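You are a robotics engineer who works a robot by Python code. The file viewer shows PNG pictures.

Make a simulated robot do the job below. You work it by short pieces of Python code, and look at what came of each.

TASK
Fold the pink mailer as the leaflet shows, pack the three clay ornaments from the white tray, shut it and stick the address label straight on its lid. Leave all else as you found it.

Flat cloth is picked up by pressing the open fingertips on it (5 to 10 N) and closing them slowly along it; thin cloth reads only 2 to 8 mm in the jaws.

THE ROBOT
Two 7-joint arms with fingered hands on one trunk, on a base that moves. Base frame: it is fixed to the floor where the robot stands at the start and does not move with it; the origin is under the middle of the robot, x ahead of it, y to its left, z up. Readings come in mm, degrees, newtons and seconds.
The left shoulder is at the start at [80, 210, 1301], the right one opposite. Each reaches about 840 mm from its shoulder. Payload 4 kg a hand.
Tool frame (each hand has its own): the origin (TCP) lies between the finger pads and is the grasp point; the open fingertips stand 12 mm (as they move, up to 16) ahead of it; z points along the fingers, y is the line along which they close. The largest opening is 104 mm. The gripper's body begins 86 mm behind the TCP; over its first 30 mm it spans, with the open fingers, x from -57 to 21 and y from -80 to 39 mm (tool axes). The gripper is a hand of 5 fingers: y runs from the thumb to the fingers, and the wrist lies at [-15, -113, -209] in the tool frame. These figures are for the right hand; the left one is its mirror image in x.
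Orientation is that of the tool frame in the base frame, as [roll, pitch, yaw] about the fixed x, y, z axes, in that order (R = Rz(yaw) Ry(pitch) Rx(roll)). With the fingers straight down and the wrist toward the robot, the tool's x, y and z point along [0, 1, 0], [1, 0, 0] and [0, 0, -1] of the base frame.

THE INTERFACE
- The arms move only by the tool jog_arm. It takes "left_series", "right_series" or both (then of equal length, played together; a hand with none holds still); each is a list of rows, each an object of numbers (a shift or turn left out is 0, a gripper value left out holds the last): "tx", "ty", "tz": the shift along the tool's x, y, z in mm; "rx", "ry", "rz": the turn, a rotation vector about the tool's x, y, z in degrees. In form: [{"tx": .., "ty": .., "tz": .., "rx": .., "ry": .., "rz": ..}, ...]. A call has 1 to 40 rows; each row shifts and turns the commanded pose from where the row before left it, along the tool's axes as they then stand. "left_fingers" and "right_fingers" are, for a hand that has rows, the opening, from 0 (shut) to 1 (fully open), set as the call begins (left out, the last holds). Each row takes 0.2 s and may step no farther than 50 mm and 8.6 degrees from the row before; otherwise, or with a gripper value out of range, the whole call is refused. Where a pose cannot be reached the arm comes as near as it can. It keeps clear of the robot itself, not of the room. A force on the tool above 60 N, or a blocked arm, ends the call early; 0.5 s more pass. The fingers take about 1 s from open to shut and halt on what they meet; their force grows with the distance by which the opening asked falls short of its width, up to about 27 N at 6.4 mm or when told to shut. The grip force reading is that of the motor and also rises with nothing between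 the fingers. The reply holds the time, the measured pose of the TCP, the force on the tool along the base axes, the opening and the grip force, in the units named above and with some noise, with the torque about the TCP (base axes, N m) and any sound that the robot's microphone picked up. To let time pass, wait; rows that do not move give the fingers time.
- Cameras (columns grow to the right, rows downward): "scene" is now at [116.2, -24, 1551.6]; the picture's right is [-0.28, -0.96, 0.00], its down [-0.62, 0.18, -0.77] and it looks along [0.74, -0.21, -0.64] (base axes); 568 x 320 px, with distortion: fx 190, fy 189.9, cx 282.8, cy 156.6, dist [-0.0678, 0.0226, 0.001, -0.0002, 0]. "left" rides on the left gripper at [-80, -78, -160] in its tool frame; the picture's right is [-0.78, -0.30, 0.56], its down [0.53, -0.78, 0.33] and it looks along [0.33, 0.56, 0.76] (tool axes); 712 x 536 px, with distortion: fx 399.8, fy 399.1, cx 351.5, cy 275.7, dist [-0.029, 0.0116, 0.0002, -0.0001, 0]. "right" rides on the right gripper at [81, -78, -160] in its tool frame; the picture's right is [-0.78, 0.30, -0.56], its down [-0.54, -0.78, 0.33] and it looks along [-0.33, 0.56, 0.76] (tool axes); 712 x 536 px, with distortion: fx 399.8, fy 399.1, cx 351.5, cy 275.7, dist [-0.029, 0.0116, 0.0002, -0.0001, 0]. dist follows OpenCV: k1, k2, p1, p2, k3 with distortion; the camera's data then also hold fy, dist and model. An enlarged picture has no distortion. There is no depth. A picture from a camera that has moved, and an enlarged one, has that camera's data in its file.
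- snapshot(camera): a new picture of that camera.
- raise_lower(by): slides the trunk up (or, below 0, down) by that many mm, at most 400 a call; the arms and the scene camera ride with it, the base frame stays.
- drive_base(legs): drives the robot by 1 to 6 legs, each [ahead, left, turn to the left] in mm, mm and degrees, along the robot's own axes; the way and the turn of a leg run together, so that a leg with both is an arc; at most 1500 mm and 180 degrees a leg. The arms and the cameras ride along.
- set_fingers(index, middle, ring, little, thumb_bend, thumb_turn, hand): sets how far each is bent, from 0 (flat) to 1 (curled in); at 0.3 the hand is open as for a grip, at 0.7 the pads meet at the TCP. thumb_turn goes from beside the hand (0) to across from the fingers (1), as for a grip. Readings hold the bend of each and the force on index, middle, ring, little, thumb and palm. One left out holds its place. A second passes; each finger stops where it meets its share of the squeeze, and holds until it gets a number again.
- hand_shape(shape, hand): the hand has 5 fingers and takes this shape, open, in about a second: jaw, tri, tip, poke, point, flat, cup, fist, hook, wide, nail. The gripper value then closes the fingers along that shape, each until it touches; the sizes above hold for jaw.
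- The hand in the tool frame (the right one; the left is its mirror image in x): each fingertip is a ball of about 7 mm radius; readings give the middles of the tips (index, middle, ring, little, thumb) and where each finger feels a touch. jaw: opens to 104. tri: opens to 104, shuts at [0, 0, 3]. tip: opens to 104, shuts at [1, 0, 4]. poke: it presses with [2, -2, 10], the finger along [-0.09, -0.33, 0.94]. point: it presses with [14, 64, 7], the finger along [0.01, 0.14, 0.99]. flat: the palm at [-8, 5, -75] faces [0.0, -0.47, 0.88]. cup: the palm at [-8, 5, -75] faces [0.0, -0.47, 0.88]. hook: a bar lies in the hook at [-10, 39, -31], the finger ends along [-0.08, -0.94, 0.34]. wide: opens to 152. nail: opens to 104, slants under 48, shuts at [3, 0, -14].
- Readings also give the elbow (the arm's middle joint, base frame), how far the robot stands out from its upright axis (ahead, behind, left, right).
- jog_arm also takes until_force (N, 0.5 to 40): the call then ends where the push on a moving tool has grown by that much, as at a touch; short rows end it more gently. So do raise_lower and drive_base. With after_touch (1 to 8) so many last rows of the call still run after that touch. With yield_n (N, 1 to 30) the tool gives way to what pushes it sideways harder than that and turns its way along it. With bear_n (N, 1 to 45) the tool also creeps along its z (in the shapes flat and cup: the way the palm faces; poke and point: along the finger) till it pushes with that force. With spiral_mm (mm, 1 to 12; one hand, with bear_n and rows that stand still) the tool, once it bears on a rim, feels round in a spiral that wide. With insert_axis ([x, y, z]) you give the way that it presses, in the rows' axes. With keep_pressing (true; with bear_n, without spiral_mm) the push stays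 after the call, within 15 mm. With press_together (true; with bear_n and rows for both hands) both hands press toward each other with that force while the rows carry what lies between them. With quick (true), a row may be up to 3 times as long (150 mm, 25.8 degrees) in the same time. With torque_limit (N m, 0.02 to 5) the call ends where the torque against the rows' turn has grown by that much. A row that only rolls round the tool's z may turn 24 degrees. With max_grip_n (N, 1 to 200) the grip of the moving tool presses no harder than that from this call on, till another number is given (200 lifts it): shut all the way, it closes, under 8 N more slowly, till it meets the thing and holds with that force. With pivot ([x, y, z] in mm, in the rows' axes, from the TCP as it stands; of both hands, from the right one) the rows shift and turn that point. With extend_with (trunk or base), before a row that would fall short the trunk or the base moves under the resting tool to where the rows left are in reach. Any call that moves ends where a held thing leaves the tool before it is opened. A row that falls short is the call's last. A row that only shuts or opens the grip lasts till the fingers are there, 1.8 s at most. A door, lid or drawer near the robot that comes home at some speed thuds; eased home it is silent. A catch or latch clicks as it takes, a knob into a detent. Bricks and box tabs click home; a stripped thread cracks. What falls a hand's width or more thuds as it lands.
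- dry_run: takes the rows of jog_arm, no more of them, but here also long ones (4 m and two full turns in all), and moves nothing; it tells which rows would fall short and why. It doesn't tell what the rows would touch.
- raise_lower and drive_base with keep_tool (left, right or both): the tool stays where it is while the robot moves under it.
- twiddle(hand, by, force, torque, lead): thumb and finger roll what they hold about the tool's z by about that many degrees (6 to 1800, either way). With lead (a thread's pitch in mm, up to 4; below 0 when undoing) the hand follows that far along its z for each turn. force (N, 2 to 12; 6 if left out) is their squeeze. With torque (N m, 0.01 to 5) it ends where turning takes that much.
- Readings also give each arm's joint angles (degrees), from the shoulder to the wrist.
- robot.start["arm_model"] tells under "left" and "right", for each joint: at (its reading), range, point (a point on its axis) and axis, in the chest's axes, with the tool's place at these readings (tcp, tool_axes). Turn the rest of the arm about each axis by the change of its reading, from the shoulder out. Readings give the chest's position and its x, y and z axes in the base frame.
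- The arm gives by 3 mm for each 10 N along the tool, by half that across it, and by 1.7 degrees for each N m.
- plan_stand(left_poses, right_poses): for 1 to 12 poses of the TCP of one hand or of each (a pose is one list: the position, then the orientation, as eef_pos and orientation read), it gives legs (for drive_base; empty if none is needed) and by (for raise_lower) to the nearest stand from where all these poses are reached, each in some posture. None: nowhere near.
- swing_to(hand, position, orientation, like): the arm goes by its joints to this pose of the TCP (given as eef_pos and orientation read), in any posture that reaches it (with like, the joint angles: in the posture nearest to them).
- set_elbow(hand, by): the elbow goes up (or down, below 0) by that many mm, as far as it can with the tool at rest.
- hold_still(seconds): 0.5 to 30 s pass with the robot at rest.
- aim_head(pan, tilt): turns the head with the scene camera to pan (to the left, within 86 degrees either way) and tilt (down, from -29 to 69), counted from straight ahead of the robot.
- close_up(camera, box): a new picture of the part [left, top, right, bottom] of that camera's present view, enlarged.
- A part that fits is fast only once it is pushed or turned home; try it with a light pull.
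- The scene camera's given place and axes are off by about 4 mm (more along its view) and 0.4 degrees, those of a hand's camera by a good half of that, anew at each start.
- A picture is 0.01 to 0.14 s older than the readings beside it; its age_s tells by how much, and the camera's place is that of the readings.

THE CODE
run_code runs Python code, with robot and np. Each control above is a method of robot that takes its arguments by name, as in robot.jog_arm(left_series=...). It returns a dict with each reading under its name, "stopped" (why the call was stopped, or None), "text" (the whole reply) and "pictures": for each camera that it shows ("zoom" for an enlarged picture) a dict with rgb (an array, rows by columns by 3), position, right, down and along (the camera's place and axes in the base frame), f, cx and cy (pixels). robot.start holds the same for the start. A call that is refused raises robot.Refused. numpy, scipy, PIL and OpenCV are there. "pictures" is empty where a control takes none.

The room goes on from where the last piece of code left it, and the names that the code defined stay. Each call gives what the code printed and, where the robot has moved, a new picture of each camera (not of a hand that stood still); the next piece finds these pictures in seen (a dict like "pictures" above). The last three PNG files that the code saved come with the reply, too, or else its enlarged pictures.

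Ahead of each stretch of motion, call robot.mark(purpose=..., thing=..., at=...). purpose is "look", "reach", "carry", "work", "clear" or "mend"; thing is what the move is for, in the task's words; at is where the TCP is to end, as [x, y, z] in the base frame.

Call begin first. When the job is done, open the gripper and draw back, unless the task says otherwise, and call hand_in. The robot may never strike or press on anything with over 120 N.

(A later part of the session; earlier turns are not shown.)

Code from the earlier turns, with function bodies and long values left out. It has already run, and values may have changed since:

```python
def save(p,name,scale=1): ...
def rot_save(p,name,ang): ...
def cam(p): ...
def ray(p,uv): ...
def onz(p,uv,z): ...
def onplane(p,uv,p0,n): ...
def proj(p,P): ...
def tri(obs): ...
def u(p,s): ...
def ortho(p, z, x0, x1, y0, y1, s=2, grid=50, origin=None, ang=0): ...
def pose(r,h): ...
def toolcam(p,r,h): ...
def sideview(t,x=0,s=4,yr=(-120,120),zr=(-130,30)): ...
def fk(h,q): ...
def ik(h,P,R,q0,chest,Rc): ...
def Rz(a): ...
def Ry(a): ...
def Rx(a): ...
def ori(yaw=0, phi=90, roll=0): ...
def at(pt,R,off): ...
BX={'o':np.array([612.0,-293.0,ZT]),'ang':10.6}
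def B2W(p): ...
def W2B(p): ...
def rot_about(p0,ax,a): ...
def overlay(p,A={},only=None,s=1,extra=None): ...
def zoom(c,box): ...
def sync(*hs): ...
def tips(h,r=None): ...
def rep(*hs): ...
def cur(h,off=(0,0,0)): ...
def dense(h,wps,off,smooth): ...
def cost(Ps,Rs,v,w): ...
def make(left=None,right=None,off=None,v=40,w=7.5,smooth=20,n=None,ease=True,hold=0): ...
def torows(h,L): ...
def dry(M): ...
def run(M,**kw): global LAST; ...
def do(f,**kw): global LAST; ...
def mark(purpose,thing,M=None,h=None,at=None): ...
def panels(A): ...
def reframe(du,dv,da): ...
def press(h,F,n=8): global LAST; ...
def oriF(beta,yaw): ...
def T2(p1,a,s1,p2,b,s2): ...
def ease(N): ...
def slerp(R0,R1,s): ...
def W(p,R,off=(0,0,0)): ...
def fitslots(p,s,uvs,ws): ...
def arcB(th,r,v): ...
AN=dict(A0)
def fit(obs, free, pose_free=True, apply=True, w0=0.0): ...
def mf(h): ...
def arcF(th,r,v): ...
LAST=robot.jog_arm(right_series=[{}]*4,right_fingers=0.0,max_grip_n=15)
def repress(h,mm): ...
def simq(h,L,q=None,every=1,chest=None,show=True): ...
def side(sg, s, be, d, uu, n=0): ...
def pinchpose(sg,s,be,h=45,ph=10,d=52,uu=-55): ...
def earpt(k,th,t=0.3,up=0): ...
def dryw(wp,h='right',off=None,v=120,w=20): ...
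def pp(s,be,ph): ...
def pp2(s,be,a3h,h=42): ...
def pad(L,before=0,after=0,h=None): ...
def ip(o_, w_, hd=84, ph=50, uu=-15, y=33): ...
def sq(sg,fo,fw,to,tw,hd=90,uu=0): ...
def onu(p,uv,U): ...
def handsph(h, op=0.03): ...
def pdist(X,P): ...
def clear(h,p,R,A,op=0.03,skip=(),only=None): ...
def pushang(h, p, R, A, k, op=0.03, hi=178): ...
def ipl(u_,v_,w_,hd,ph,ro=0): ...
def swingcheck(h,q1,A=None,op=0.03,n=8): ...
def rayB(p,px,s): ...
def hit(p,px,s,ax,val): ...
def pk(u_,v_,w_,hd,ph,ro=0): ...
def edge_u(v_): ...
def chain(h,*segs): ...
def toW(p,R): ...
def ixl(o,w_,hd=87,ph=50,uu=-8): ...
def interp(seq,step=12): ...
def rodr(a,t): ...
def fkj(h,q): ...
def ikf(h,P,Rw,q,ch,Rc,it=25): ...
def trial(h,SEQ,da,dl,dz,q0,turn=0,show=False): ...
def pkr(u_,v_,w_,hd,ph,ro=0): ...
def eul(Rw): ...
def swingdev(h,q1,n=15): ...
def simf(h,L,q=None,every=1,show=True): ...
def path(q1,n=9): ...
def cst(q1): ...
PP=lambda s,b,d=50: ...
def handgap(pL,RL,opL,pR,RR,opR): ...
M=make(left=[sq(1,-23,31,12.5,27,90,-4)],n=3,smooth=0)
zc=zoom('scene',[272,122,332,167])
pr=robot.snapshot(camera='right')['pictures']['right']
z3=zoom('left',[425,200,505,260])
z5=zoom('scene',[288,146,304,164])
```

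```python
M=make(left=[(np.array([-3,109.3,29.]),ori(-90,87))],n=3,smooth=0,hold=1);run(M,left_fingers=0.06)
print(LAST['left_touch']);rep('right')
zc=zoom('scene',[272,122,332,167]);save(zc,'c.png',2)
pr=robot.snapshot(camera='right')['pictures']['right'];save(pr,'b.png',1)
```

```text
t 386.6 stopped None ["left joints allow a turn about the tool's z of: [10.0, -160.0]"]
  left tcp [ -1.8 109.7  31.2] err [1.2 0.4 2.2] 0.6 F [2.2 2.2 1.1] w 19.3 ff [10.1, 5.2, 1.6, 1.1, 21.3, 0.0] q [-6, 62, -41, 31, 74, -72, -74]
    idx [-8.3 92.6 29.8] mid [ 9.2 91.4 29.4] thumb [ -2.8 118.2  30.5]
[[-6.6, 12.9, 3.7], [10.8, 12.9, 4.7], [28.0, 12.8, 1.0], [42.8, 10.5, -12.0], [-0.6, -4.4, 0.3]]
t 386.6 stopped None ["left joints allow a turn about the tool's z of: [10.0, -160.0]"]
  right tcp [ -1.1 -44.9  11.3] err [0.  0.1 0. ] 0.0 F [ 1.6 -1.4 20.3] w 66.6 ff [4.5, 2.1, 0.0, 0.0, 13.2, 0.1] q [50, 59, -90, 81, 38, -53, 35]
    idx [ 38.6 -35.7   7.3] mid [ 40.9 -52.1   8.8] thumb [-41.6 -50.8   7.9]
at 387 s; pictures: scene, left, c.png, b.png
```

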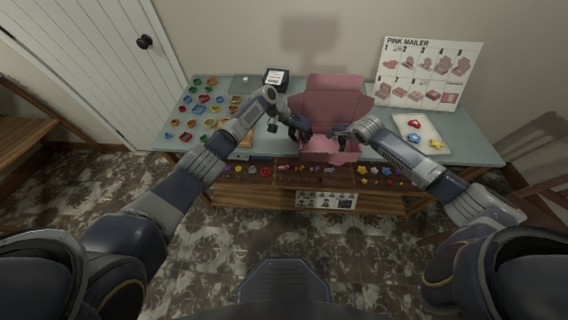

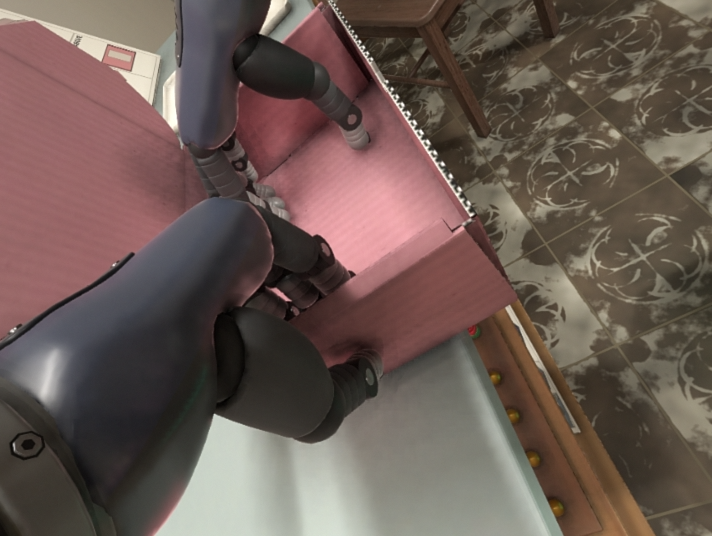

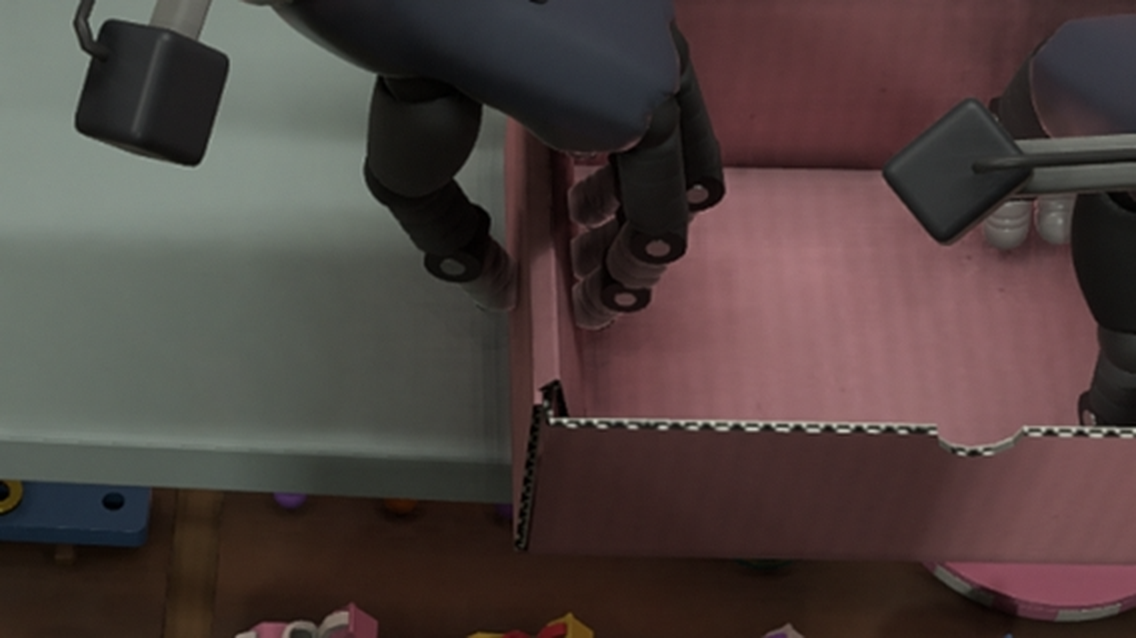

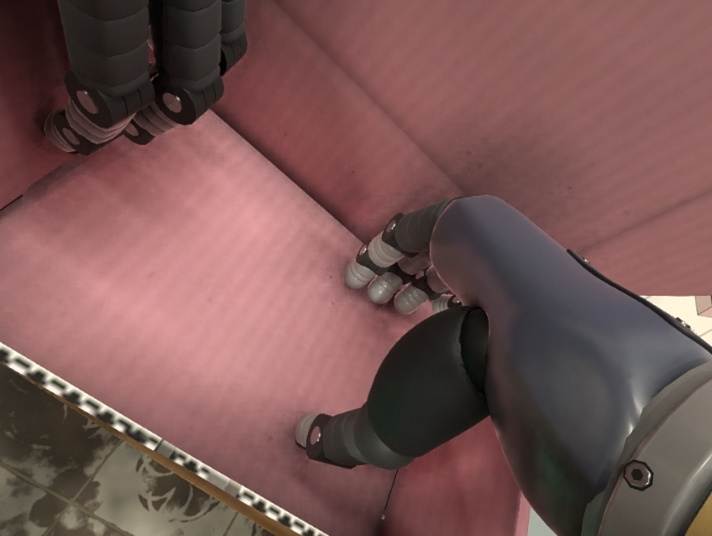

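```python
z2=zoom('right',[0,90,200,240]);save(z2,'a.png',1.5)
z3=zoom('left',[420,195,500,255]);save(z3,'c.png',1.4)
z5=zoom('scene',[290,146,306,162]);save(z5,'b.png',2.2)
```

```text
at 387 s; pictures: a.png, c.png, b.png
```

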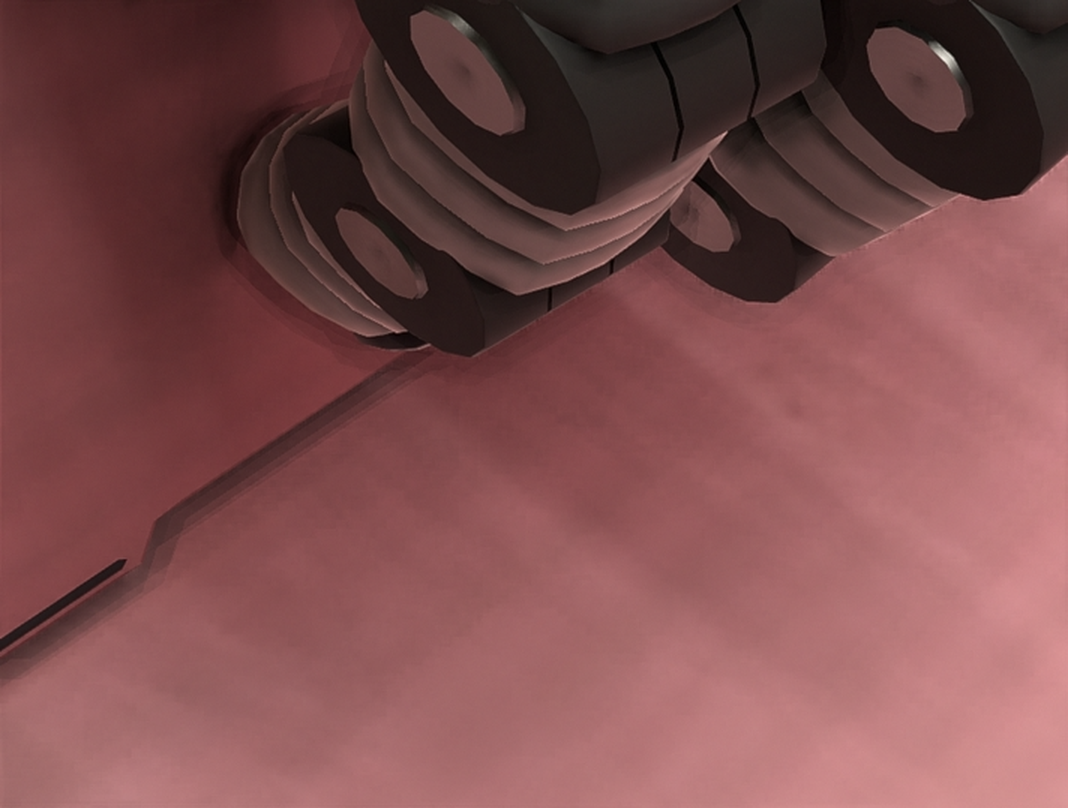

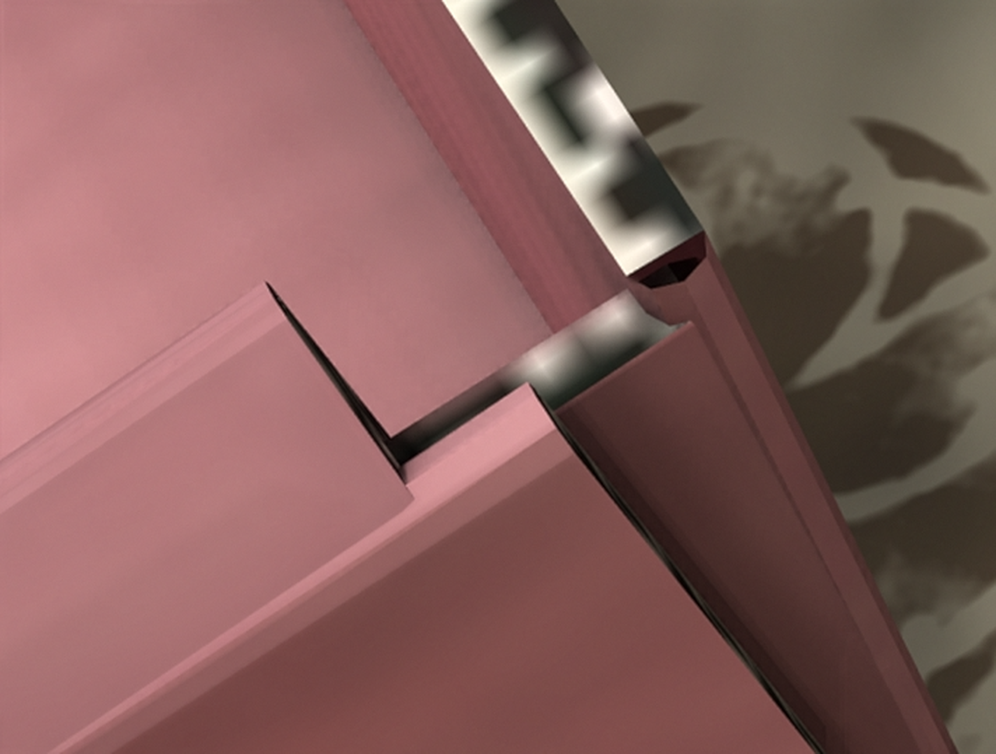

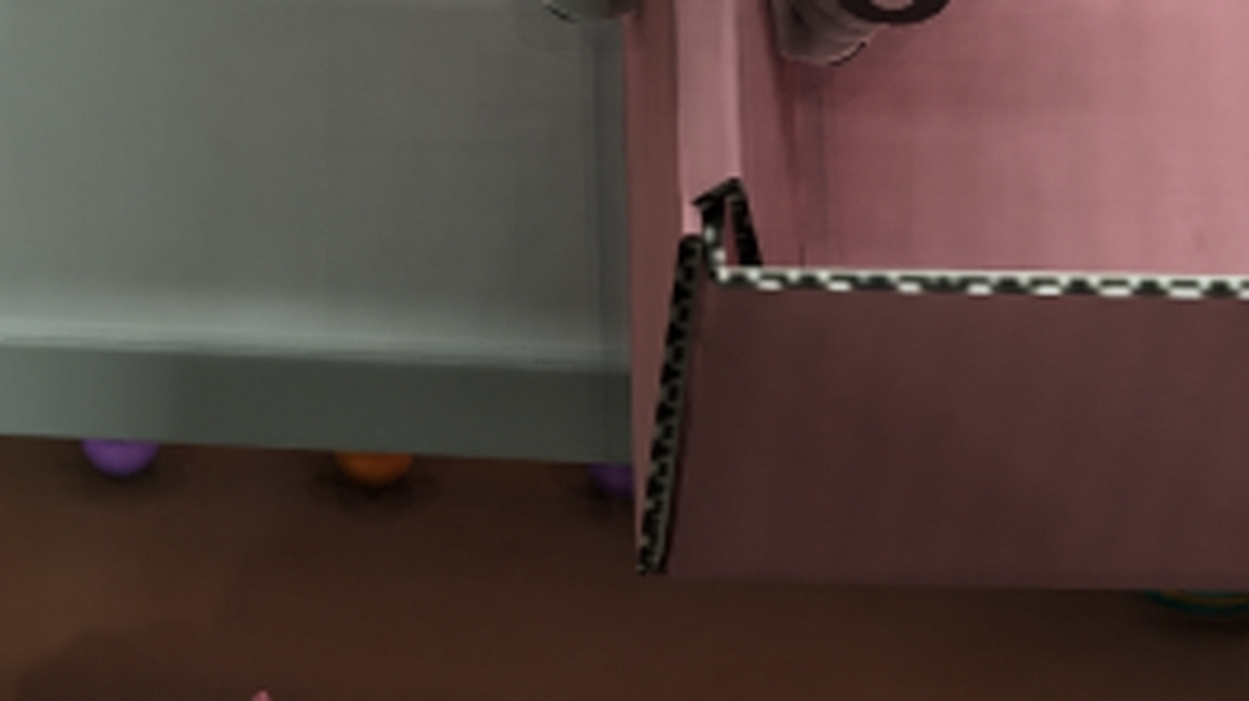

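```python
print(W2B(np.array(z2['position'])),W2B(np.array(z3['position'])))
for n,px in dict(tab=(143,563),root=(155,522),edge=(400,352),barb=(125,560)).items():
    print(n,hit(z2,px,1.5,2,2.4),hit(z2,px,1.5,2,5.9),hit(z2,px,1.5,0,-25))
for n,px in dict(strip_o=(412,497),strip_i=(268,282),wall_in=(530,383),wall_out=(556,428),fw1=(626,275),fw2=(705,231),ear_in=(390,437),ear_root=(626,290)).items():
    print(n,hit(z3,px,1.4,2,70.5),hit(z3,px,1.4,0,-69.2))
for n,px in dict(strip_o=(695,200),strip_i=(738,180),in_low=(758,265),wall_top=(690,238),wall_bot=(650,572),fw=(718,272)).items():
    print(n,hit(z5,px,2.2,0,-69.2),hit(z5,px,2.2,0,-72.7))
zc=zoom('scene',[285,72,375,172]);save(overlay(zc,AN,s=2.4,only=['f','b','lid','wl','tuck']),'c.png')
```

```text
[-87.1  26.7 170.2] [-82.1 197.8 185.2]
tab [-25.2  94.7   2.4] [-26.5  93.3   5.9] [-25.   94.9   1.9]
root [-22.3  96.4   2.4] [-23.6  95.    5.9] [-25.   93.5   9.5]
edge [-0.  96.7  2.4] [-1.9 95.2  5.9] [-25.   76.6  50.5]
barb [-25.8  95.5   2.4] [-27.   94.1   5.9] [-25.   96.3   0.3]
strip_o [-70.6 113.8  70.5] [-69.2 103.4  56.3]
strip_i [-70.3 104.5  70.5] [-69.2  95.9  60. ]
wall_in [-74.9 112.8  70.5] [-69.2  45.  -20.9]
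wall_out [-74.8 114.5  70.5] [-69.2  49.5 -19.2]
fw1 [-78.6 111.5  70.5] [ -69.2 -120.7 -238.4]
fw2 [-80.9 111.8  70.5] [  -69.2  -772.3 -1109.2]
ear_in [-70.9 111.6  70.5] [-69.2  98.1  52.5]
ear_root [-78.4 112.   70.5] [ -69.2 -100.4 -213.4]
strip_o [-69.2 110.9  71.5] [-72.7 111.4  76.1]
strip_i [-69.2 106.5  75.3] [-72.7 106.9  79.9]
in_low [-69.2 102.9  59.6] [-72.7 103.4  64.3]
wall_top [-69.2 111.   64.5] [-72.7 111.4  69.1]
wall_bot [-69.2 110.8  -3.3] [-72.7 111.3   1.9]
fw [-69.2 107.3  58.1] [-72.7 107.8  62.8]
at 387 s; pictures: c.png
```

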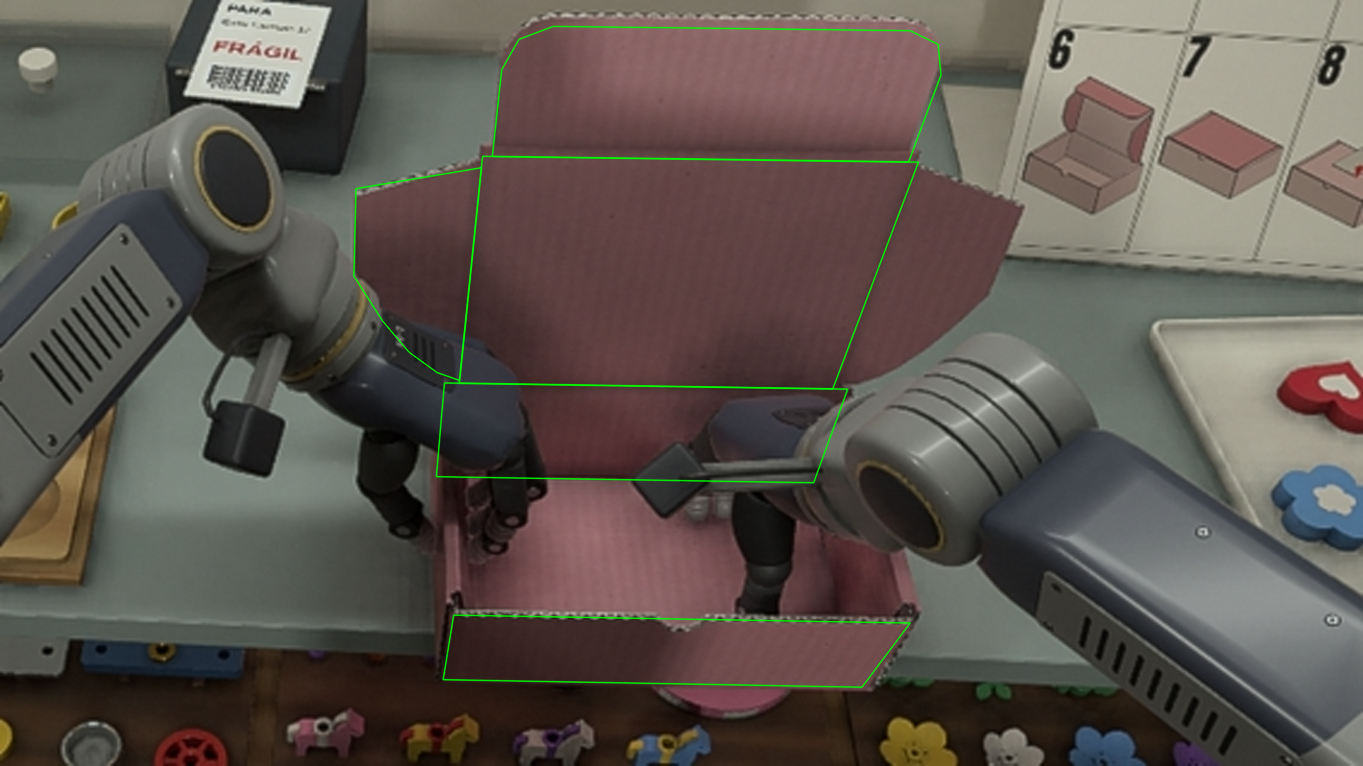

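```python
p,R=cur('left')
pr_,Rr=cur('right')
MR=make(right=[(pr_+[0,0,70],Rr),(np.array([-15,-35,125.]),ori(5,80)),(np.array([-50,10,135.]),ori(5,66))],v=36,smooth=14)
ML=make(left=[(p+[0,0,-6],R)],n=2,smooth=0)
n=len(MR['right'])+2
M={'left':pad(ML['left'],0,n-2,'left'),'right':pad(MR['right'],2,0,'right')}
Q=simf('right',M['right'],show=False)
for (P,Rw),q in zip(M['right'],Q):
    print(W2B(P).round(0),q.round().astype(int).tolist(),sorted(clear('right',W2B(P),Rz(BX['ang']).T@Rw,AN,0.62).items(),key=lambda x:x[1][0])[:2],handgap(p,R,.1,W2B(P),Rz(BX['ang']).T@Rw,.62))
for u_,hd,ph in((-52,5,55),(-52,0,55),(-55,0,52),(-52,-10,55)):
    print(u_,hd,ph,handgap(p+[0,0,-2],R,.1,*pkr(u_,106.5,76,hd,ph),0.0))
Q=simf('right',[toW(*x) for x in interp([(np.array([-50,10,135.]),ori(5,66)),pkr(-52,106.5,80,0,55)])],q=Q[-1])
```

```text
[ -1. -45.  11.] [50, 59, -90, 81, 39, -53, 35] [('base', (-1.9, 32)), ('table', (0.7, 32))] (83, (47, 53))
[ -1. -45.  11.] [50, 59, -90, 81, 39, -53, 35] [('base', (-1.9, 32)), ('table', (0.7, 32))] (83, (47, 53))
[ -1. -45.  29.] [50, 60, -89, 83, 40, -55, 35] [('lid', (11.8, 28)), ('b', (12.0, 28))] (93, (47, 53))
[ -1. -45.  60.] [50, 63, -87, 85, 43, -59, 35] [('lid', (13.4, 28)), ('s1r', (16.7, 24))] (95, (28, 2))
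[ -4. -43.  92.] [52, 65, -85, 90, 42, -61, 37] [('lid', (20.6, 28)), ('wr', (27.6, 28))] (96, (28, 0))
[-14. -35. 120.] [55, 64, -86, 99, 35, -61, 43] [('lid', (38.1, 28)), ('f', (39.4, 32))] (97, (23, 0))
[-29. -17. 129.] [58, 60, -89, 106, 24, -61, 49] [('f', (38.3, 32)), ('lid', (58.3, 18))] (82, (43, 0))
[-43.   2. 133.] [60, 55, -92, 112, 12, -61, 54] [('f', (37.0, 32)), ('s2l', (67.8, 0))] (66, (47, 0))
[-50.  10. 135.] [61, 52, -94, 114, 6, -61, 55] [('f', (37.6, 32)), ('s2l', (59.6, 0))] (59, (47, 0))
-52 5 55 (8, (47, 11))
-52 0 55 (9, (47, 11))
-55 0 52 (14, (7, 10))
-52 -10 55 (9, (47, 3))
0 [-50.  10. 135.] [61, 52, -94, 114, 6, -61, 55] e 0.0 elbow [-404. -261.  210.]
1 [-51.  42. 118.] [57, 45, -97, 112, -8, -62, 61] e 0.0 elbow [-402. -233.  182.]
2 [-51.  73. 101.] [52, 38, -99, 108, -22, -63, 67] e 0.1 elbow [-402. -203.  159.]
3 [-52. 105.  84.] [45, 33, -99, 103, -34, -64, 74] e 0.1 elbow [-402. -173.  141.]
at 387 s; pictures: none, as the robot has not moved
```

```python
mark('reach','top of the left side wall',at=B2W(pkr(-53,106.5,86,0,54)[0]))
run(M)
do('hand_shape',shape='poke',hand='right')
M=make(right=[pkr(-54,85,112,0,56),pkr(-54,106.5,100,0,54),pkr(-54,106.5,86,0,54)],v=32,smooth=10,hold=1)
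run(M);rep('left');print(LAST['right_fingertips'][0],LAST['left_touch'])
za=zoom('left',[340,160,540,310]);save(za,'a.png',1.3)
zb=zoom('right',[230,280,390,400]);save(zb,'b.png',1.3)
```

```text
t 389.3 stopped None ["left joints allow a turn about the tool's z of: [10.0, -120.0]", "right joints allow a turn about the tool's z of: [80.0, -50.0]"]
  left tcp [ -2.2 107.   26.3] err [ 0.8 -2.3  3.3] 0.8 F [0.  0.  5.7] w 15.2 ff [11.7, 4.9, 1.6, 1.9, 20.9, 0.0] q [-6, 62, -41, 30, 74, -71, -75]
    idx [-6.5 92.3 24.2] mid [ 8.8 93.1 24.3] thumb [ -3.5 111.4  26.4]
  right tcp [-51.6  10.  123.1] err [ -1.6   0.  -11.9] 0.4 F [-0.  -0.2 -0.3] w 70.8 ff [0.1, 0.0, 0.1, 0.0, 0.1, 0.0] q [62, 50, -95, 114, 5, -60, 54]
    idx [-12.3  19.9 136.2] mid [-11.2   2.5 136. ] thumb [-90.3   5.7 102.9]
t 392.5 stopped None ["right joints allow a turn about the tool's z of: [210.0, -110.0]"]
  right tcp [-56.9 105.4  77.8] err [ -2.8   0.4 -11.8] 0.4 F [-0.3 -0.1 -0.3] w 0.0 ff [0.0, 0.0, 0.0, 0.0, 0.0, 0.1] q [47, 31, -101, 103, -37, -64, 74]
    idx [-56.1 108.3  75.8] mid [-87.2  96.  113.6] thumb [-83.7 111.8 109.8]
t 392.5 stopped None ["right joints allow a turn about the tool's z of: [210.0, -110.0]"]
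  left tcp [ -1.7 106.8  26.3] err [ 1.3 -2.5  3.3] 0.8 F [0.8 0.4 5.3] w 15.2 ff [12.2, 4.6, 1.5, 2.2, 20.1, 0.1] q [-6, 62, -41, 30, 74, -71, -75]
    idx [-7.7 93.1 23.7] mid [ 9.3 93.  24.3] thumb [ -3.1 111.3  26.4]
[2.9, -0.5, 2.1] [[-7.1, 10.4, 3.0], [11.1, 8.9, 2.6], [26.4, 7.2, -0.9], [42.1, 6.9, -13.7], [-0.1, 1.2, 0.3]]
at 393 s; pictures: scene, right, left, a.png, b.png
```

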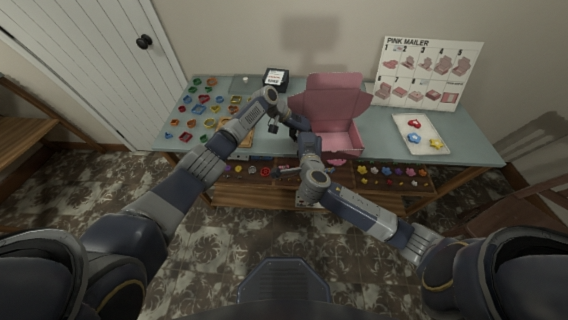

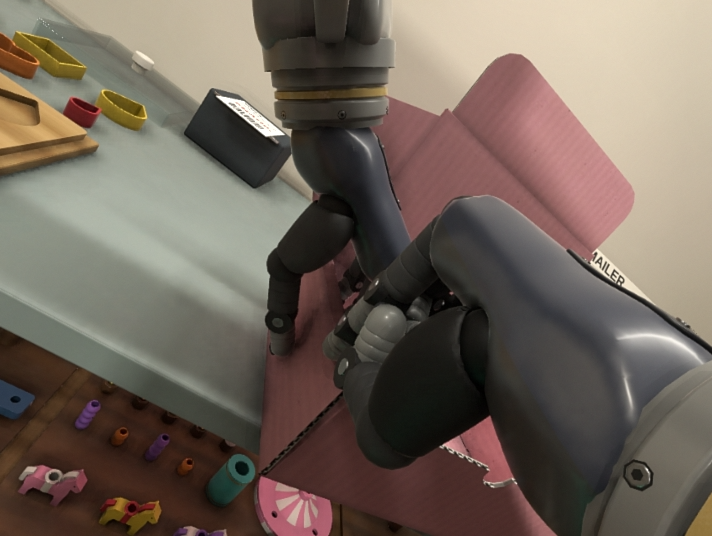

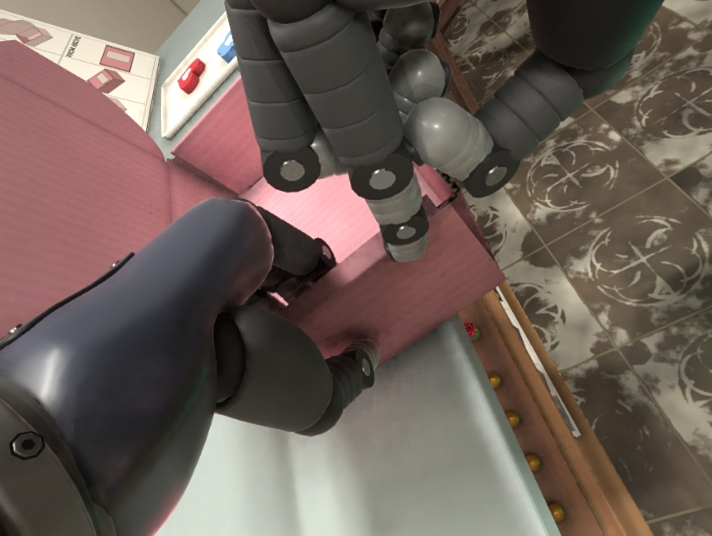

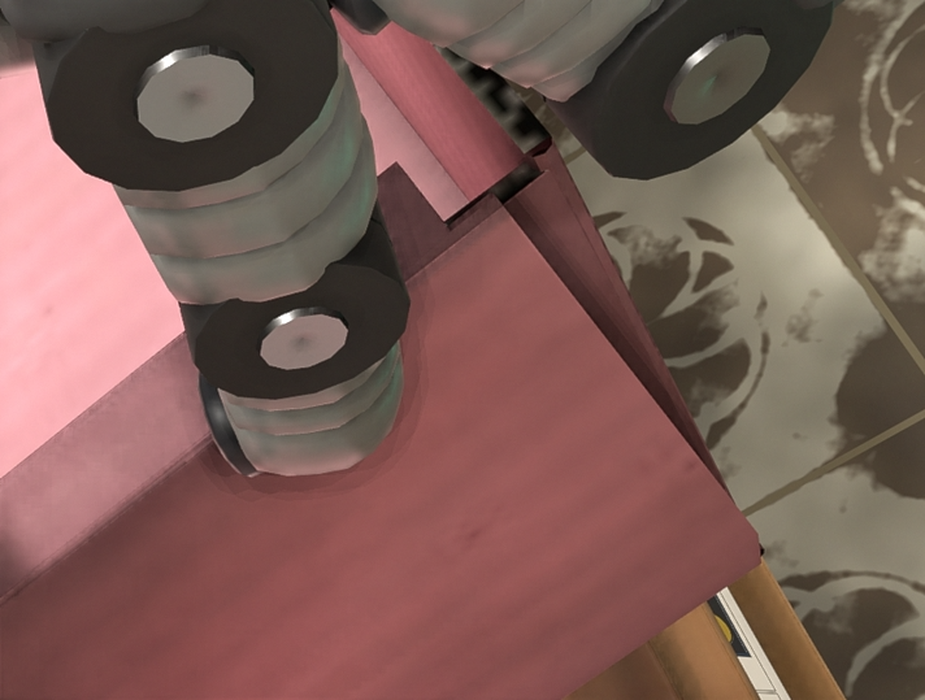

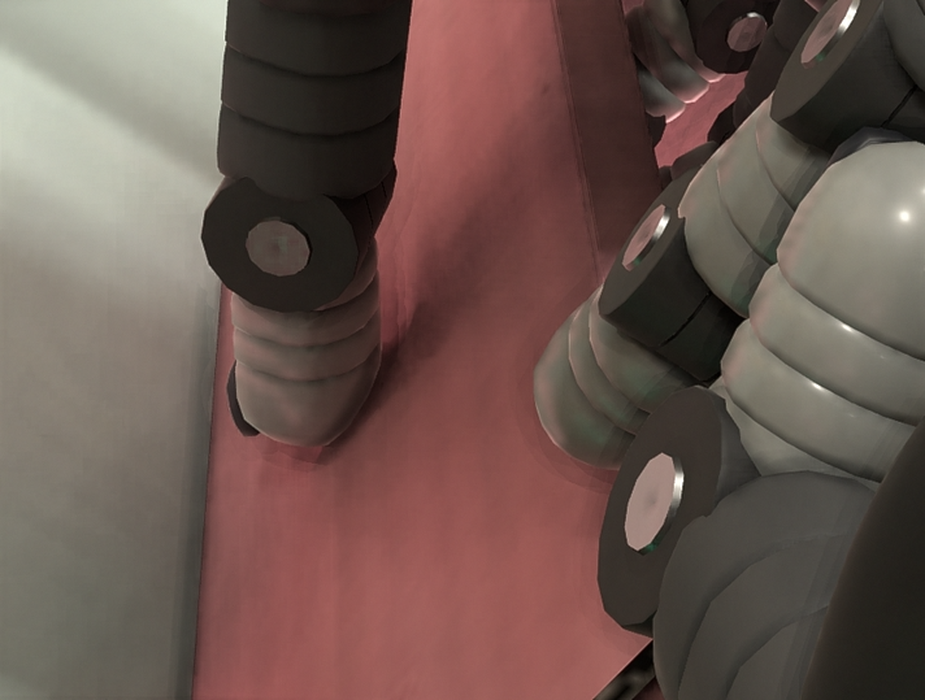

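```python
sync('right')
zc=zoom('scene',[285,72,375,172])
for n,px in dict(strip_o=(452,226),strip_i=(397,162),strip_i_far=(0,475),strip_o_far=(0,598),wall_in=(497,195),wall_out=(503,207),bot=(762,552)).items():
    print(n,hit(za,px,1.3,2,70.5),hit(za,px,1.3,2,73),hit(za,px,1.3,2,1))
save(overlay(zc,AN,s=2.4,only=['f','b','lid','base','sr']),'c.png')
```

```text
strip_o [-72.2  98.4  70.5] [-72.4 100.5  73. ] [-65.7  38.4   1. ]
strip_i [-71.1  89.4  70.5] [-71.4  91.8  73. ] [-64.   23.9   1. ]
strip_i_far [-28.5  91.8  70.5] [-29.7  94.1  73. ] [ 5.2 27.7  1. ]
strip_o_far [-24.8 103.2  70.5] [-26.1 105.3  73. ] [11.2 46.3  1. ]
wall_in [-76.2  98.4  70.5] [-76.4 100.6  73. ] [-72.3  38.5   1. ]
wall_out [-76.1  99.8  70.5] [-76.3 101.9  73. ] [-72.2  40.7   1. ]
bot [-78.  136.   70.5] [-78.1 137.3  73. ] [-75.3  99.5   1. ]
at 393 s; pictures: c.png
```

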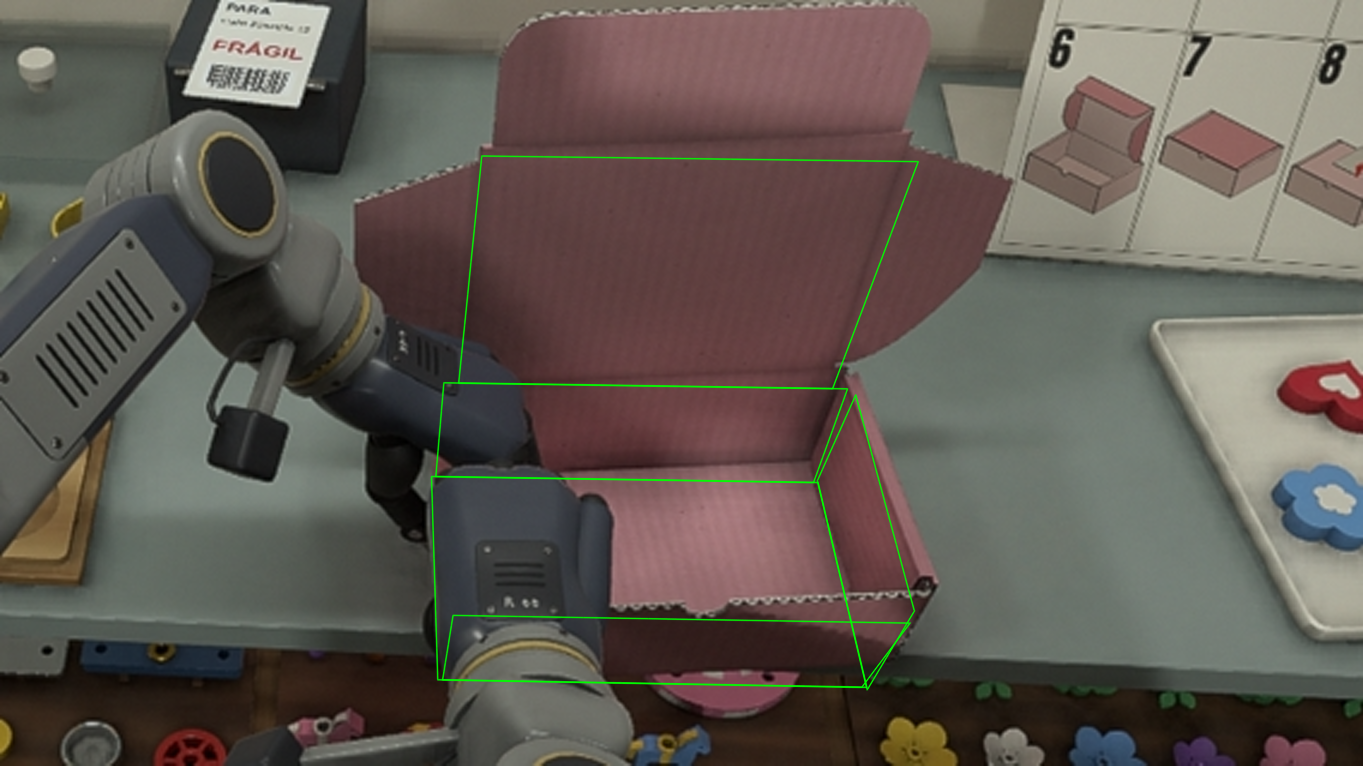

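```python
AN.update(sl=90,s1l=68,s2l=112,sr=90,s1r=81,s2r=99,bl=90,fl=90)
pr=seen['right']
obs=[(zc,2.4,'f',3,(925,592)),(zc,2.4,'b',3,(845,367)),(zc,2.4,'lid',2,(483,148)),(zc,2.4,'lid',3,(911,132)),(zc,2.4,'sr',1,(933,583)),(za,1.3,'sl',0,(760,546)),(za,1.3,'sl',1,(501,202)),(za,1.3,'f',2,(540,148)),(pr,1,'sl',0,(260,475))]
fit(obs,['f','b','lid'])
print(BX,[round(edge_u(v_),1) for v_ in(-112,0,112)]);rep()
for n,px in dict(strip_o=(452,226),strip_i=(397,162),strip_i_far=(0,475),strip_o_far=(0,598),bot=(762,552)).items():
    print(n,hit(za,px,1.3,2,70.5),hit(za,px,1.3,2,73),hit(za,px,1.3,2,1))
```

```text
pose [ 6.3 -7.   4.4] {'f': 84.8, 'b': 83.7, 'lid': 0.9} res [1.9 1.2 0.8 1.9 1.9 0.8 1.5 1.5 2.8]
{'o': array([ 529.5, -312.2,  823. ]), 'ang': np.float64(16.4234369915044)} [np.float64(-64.7), np.float64(-52.6), np.float64(-40.4)]
t 392.5 stopped None ["right joints allow a turn about the tool's z of: [210.0, -110.0]"]
  left tcp [  0.6 114.2  26.3] err [ 1.1 -2.5  3.3] 0.8 F [0.8 0.4 5.3] w 15.2 ff [12.2, 4.6, 1.5, 2.2, 20.1, 0.1] q [-6, 62, -41, 30, 74, -71, -75]
    idx [ -6.4 100.9  23.7] mid [10.6 99.5 24.3] thumb [ -0.4 118.7  26.4]
  right tcp [-54.5 116.9  77.8] err [0. 0. 0.] 0.0 F [-0.3 -0.1 -0.3] w 0.0 ff [0.0, 0.0, 0.0, 0.0, 0.0, 0.1] q [47, 31, -101, 103, -37, -64, 74]
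    idx [-53.5 119.7  75.8] mid [-85.4 109.9 113.6] thumb [-80.7 125.4 109.8]
strip_o [-70.3 111.1  70.5] [-70.3 113.2  73. ] [-68.4  50.8   1. ]
strip_i [-69.9 102.1  70.5] [-70.  104.4  73. ] [-67.8  36.2   1. ]
strip_i_far [-27.2 101.2  70.5] [-28.2 103.6  73. ] [ 1.5 34.7  1. ]
strip_o_far [-22.6 112.3  70.5] [-23.8 114.4  73. ] [ 8.9 52.8  1. ]
bot [-73.3 149.   70.5] [-73.3 150.3  73. ] [-73.3 112.4   1. ]
at 393 s; pictures: none, as the robot has not moved
```

```python
p,R=cur('right')
L=chain('right',([(p+[0,0,11],R),(p+[4,-13.3,11],R)],dict(v=9,smooth=4)),([(p+[4,-13.8,-12],R)],dict(v=5,smooth=0,hold=2)))
mark('work','left inner panel tabs into the slots',{'right':L})
run({'right':L});rep('left');print(LAST['right_touch'],LAST['left_touch'])
za=zoom('left',[340,160,540,310]);save(za,'a.png',1.3)
```

```text
t 395.0 stopped None ["right joints allow a turn about the tool's z of: [220.0, -340.0]"]
  right tcp [-50.2 102.2  66.6] err [ 0.3 -0.9  0.8] 0.1 F [-0.  -2.2  1.4] w 0.0 ff [2.7, 0.1, 0.0, 0.1, 0.0, 0.0] q [51, 32, -104, 102, -38, -61, 76]
    idx [-46.2 103.7  64.8] mid [-81.2  95.2 102.3] thumb [-76.4 110.7  98.6]
t 395.0 stopped None ["right joints allow a turn about the tool's z of: [220.0, -340.0]"]
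  left tcp [  1.2 116.   27.3] err [ 1.7 -0.7  4.3] 0.7 F [-1.5  3.   5.8] w 15.2 ff [10.8, 4.0, 1.1, 0.9, 19.7, 0.0] q [-6, 62, -41, 30, 74, -71, -75]
    idx [ -5.8 102.7  24.7] mid [ 11.7 101.7  26. ] thumb [ -0.1 120.7  25.7]
[[6.7, 2.1, 1.3], None, None, None, None] [[-6.6, 9.2, 3.7], [11.9, 8.2, 2.7], [27.3, 7.9, -1.2], [42.1, 4.6, -13.0], [-0.3, 0.8, -0.7]]
at 395 s; pictures: scene, right, a.png
```

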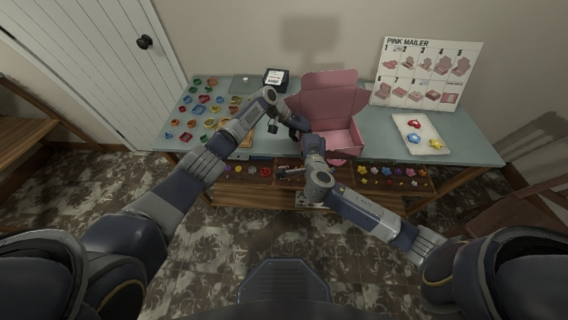

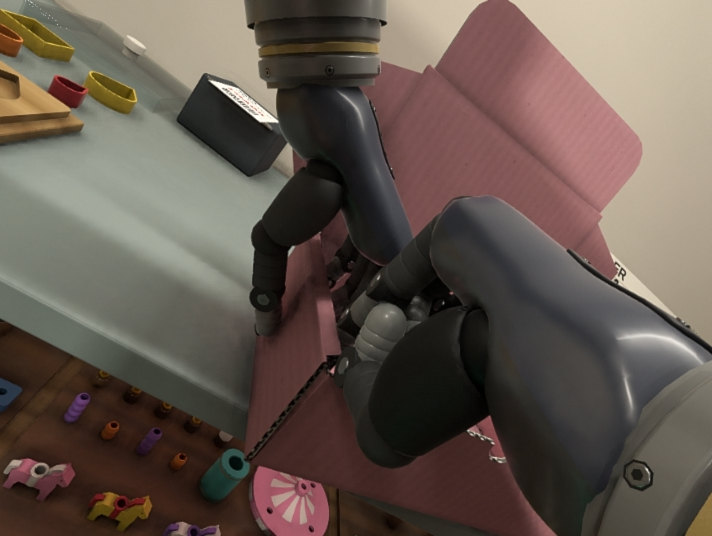

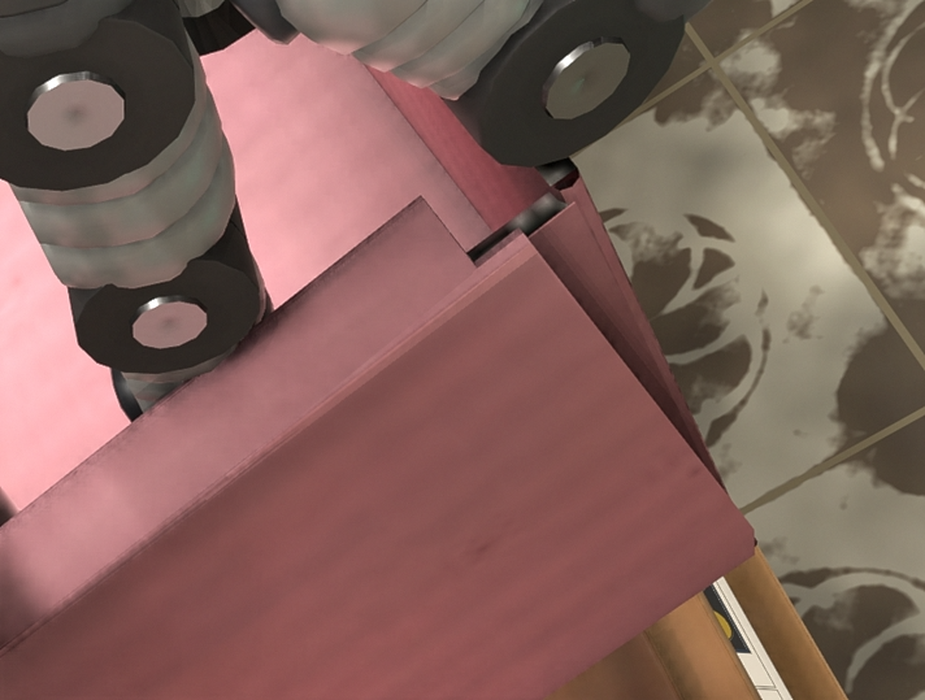

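```python
p,R=cur('right')
mark('mend','top of the left side wall',at=B2W(p+[0,6,20]))
M=make(right=[(p+[0,-1,14],R),(p+[0,2,21],R),(p+[0,6,21],R)],v=9,smooth=3);run(M);rep('left')
za=zoom('left',[340,160,540,310]);save(za,'a.png',1.3)
zb=zoom('right',[270,290,370,380]);save(zb,'b.png',1.3)
```

```text
t 396.3 stopped None ["right joints allow a turn about the tool's z of: [200.0, -100.0]"]
  right tcp [-50.2 110.   88.5] err [0.3 0.9 1.7] 0.0 F [-1.1  0.3  0.8] w 0.0 ff [0.0, 0.0, 0.0, 0.1, 0.0, 0.1] q [48, 32, -100, 104, -35, -64, 72]
    idx [-47.9 112.7  85.7] mid [-81.1 103.  124.3] thumb [-76.4 118.5 120.5]
t 396.3 stopped None ["right joints allow a turn about the tool's z of: [200.0, -100.0]"]
  left tcp [  1.8 112.7  25.6] err [ 2.2 -4.   2.6] 0.6 F [ 0.8 -1.1  6.1] w 14.1 ff [12.6, 5.1, 1.8, 1.9, 20.6, 0.0] q [-6, 62, -41, 30, 74, -71, -75]
    idx [-5.5 99.1 24.4] mid [11.7 98.6 23.9] thumb [  0.5 117.4  24. ]
at 396 s; pictures: scene, right, a.png, b.png
```

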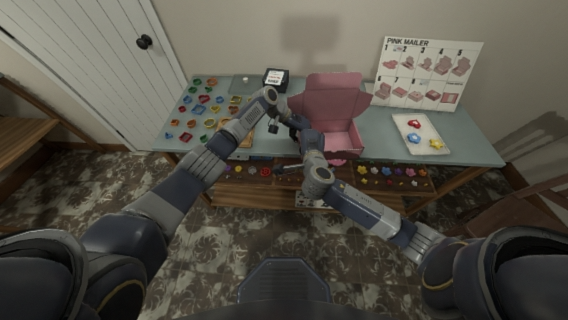

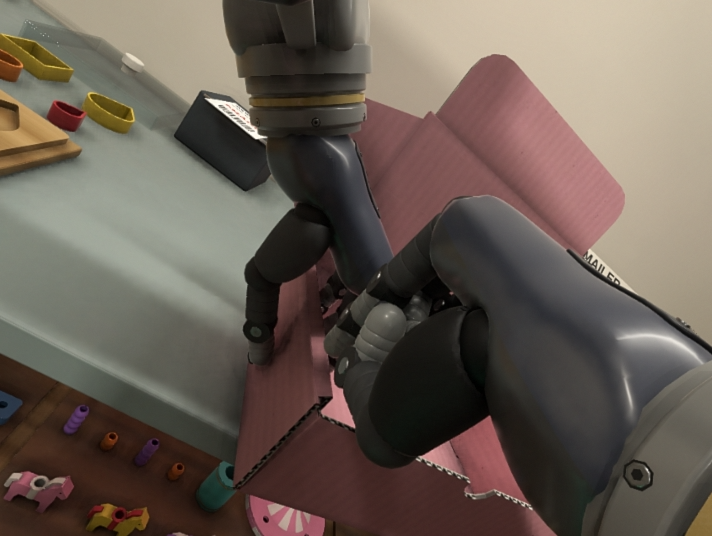

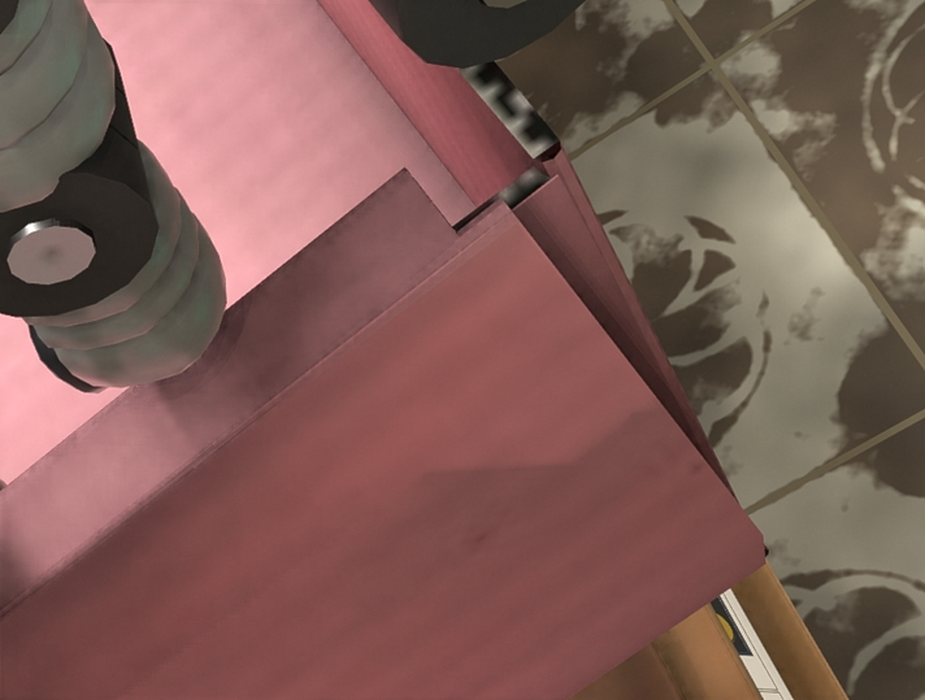

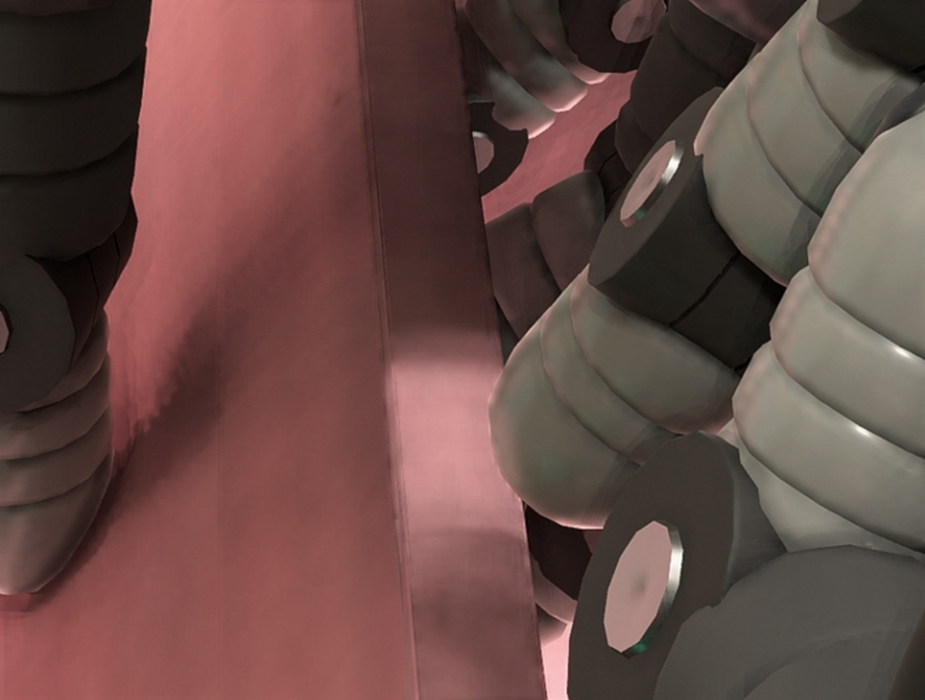

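```python
t=tips('right')[0]
print((proj(za,B2W(t[None]))+.5)*1.3,(proj(zb,B2W(t[None]))+.5)*1.3,t)
for n,px in dict(i0=(405,169),i1=(0,488),o0=(457,232),o1=(0,610)).items(): print('L',n,hit(za,px,1.3,2,70.5),hit(za,px,1.3,2,73))
for n,px in dict(i0=(546,698),i1=(457,0),o0=(414,698),o1=(360,0)).items(): print('R',n,hit(zb,px,1.3,2,70.5),hit(zb,px,1.3,2,73))
```

```text
[[128.5 312.6]] [[572.4 455.3]] [-47.9 112.7  85.7]
L i0 [-69.4 104.9  70.5] [-69.5 107.3  73. ]
L i1 [-26.4 104.1  70.5] [-27.5 106.5  73. ]
L o0 [-69.6 113.5  70.5] [-69.7 115.6  73. ]
L o1 [-22.  114.9  70.5] [-23.1 117.   73. ]
R i0 [-50.1 103.2  70.5] [-53.7 105.6  73. ]
R i1 [ 38.1 102.7  70.5] [ 32.4 105.1  73. ]
R o0 [-56.2 114.2  70.5] [-59.7 116.3  73. ]
R o1 [ 27.5 113.8  70.5] [ 22. 116.  73.]
at 396 s; pictures: none, as the robot has not moved
```

```python
p,R=cur('right')
M=make(right=[(p+[0,-2.8,-4],R),(p+[0,-2.8,-14],R)],v=5,smooth=1,hold=1)
mark('work','left inner panel tabs into the slots',M)
run(M);rep('left');print(LAST['right_touch'],LAST['right_fingertips'][0])
za=zoom('left',[340,160,540,310]);save(za,'a.png',1.3)
zb=zoom('right',[270,290,370,380]);save(zb,'b.png',1.3)
```

```text
t 397.7 stopped None ["right joints allow a turn about the tool's z of: [210.0, -350.0]"]
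  right tcp [-51.2 108.3  77.9] err [-0.7  2.   5.1] 0.2 F [-3.3  1.  10.4] w 0.0 ff [9.1, 0.1, 0.1, 0.0, 0.1, 0.0] q [50, 31, -102, 103, -37, -62, 74]
    idx [-47.5 110.2  77.2] mid [-82.2 101.2 113.5] thumb [-77.5 116.7 109.8]
t 397.7 stopped None ["right joints allow a turn about the tool's z of: [210.0, -350.0]"]
  left tcp [  1.7 113.1  25.6] err [ 2.2 -3.6  2.6] 0.7 F [ 2.1 -1.4  4.5] w 13.9 ff [13.1, 5.2, 1.8, 1.6, 20.2, 0.0] q [-6, 62, -41, 29, 74, -71, -75]
    idx [-5.6 99.6 24.5] mid [11.6 99.1 24. ] thumb [  0.4 117.9  24. ]
[[-1.1, 2.0, 9.2], None, None, None, None] [2.2, 2.5, 2.7]
at 398 s; pictures: scene, right, a.png, b.png
```

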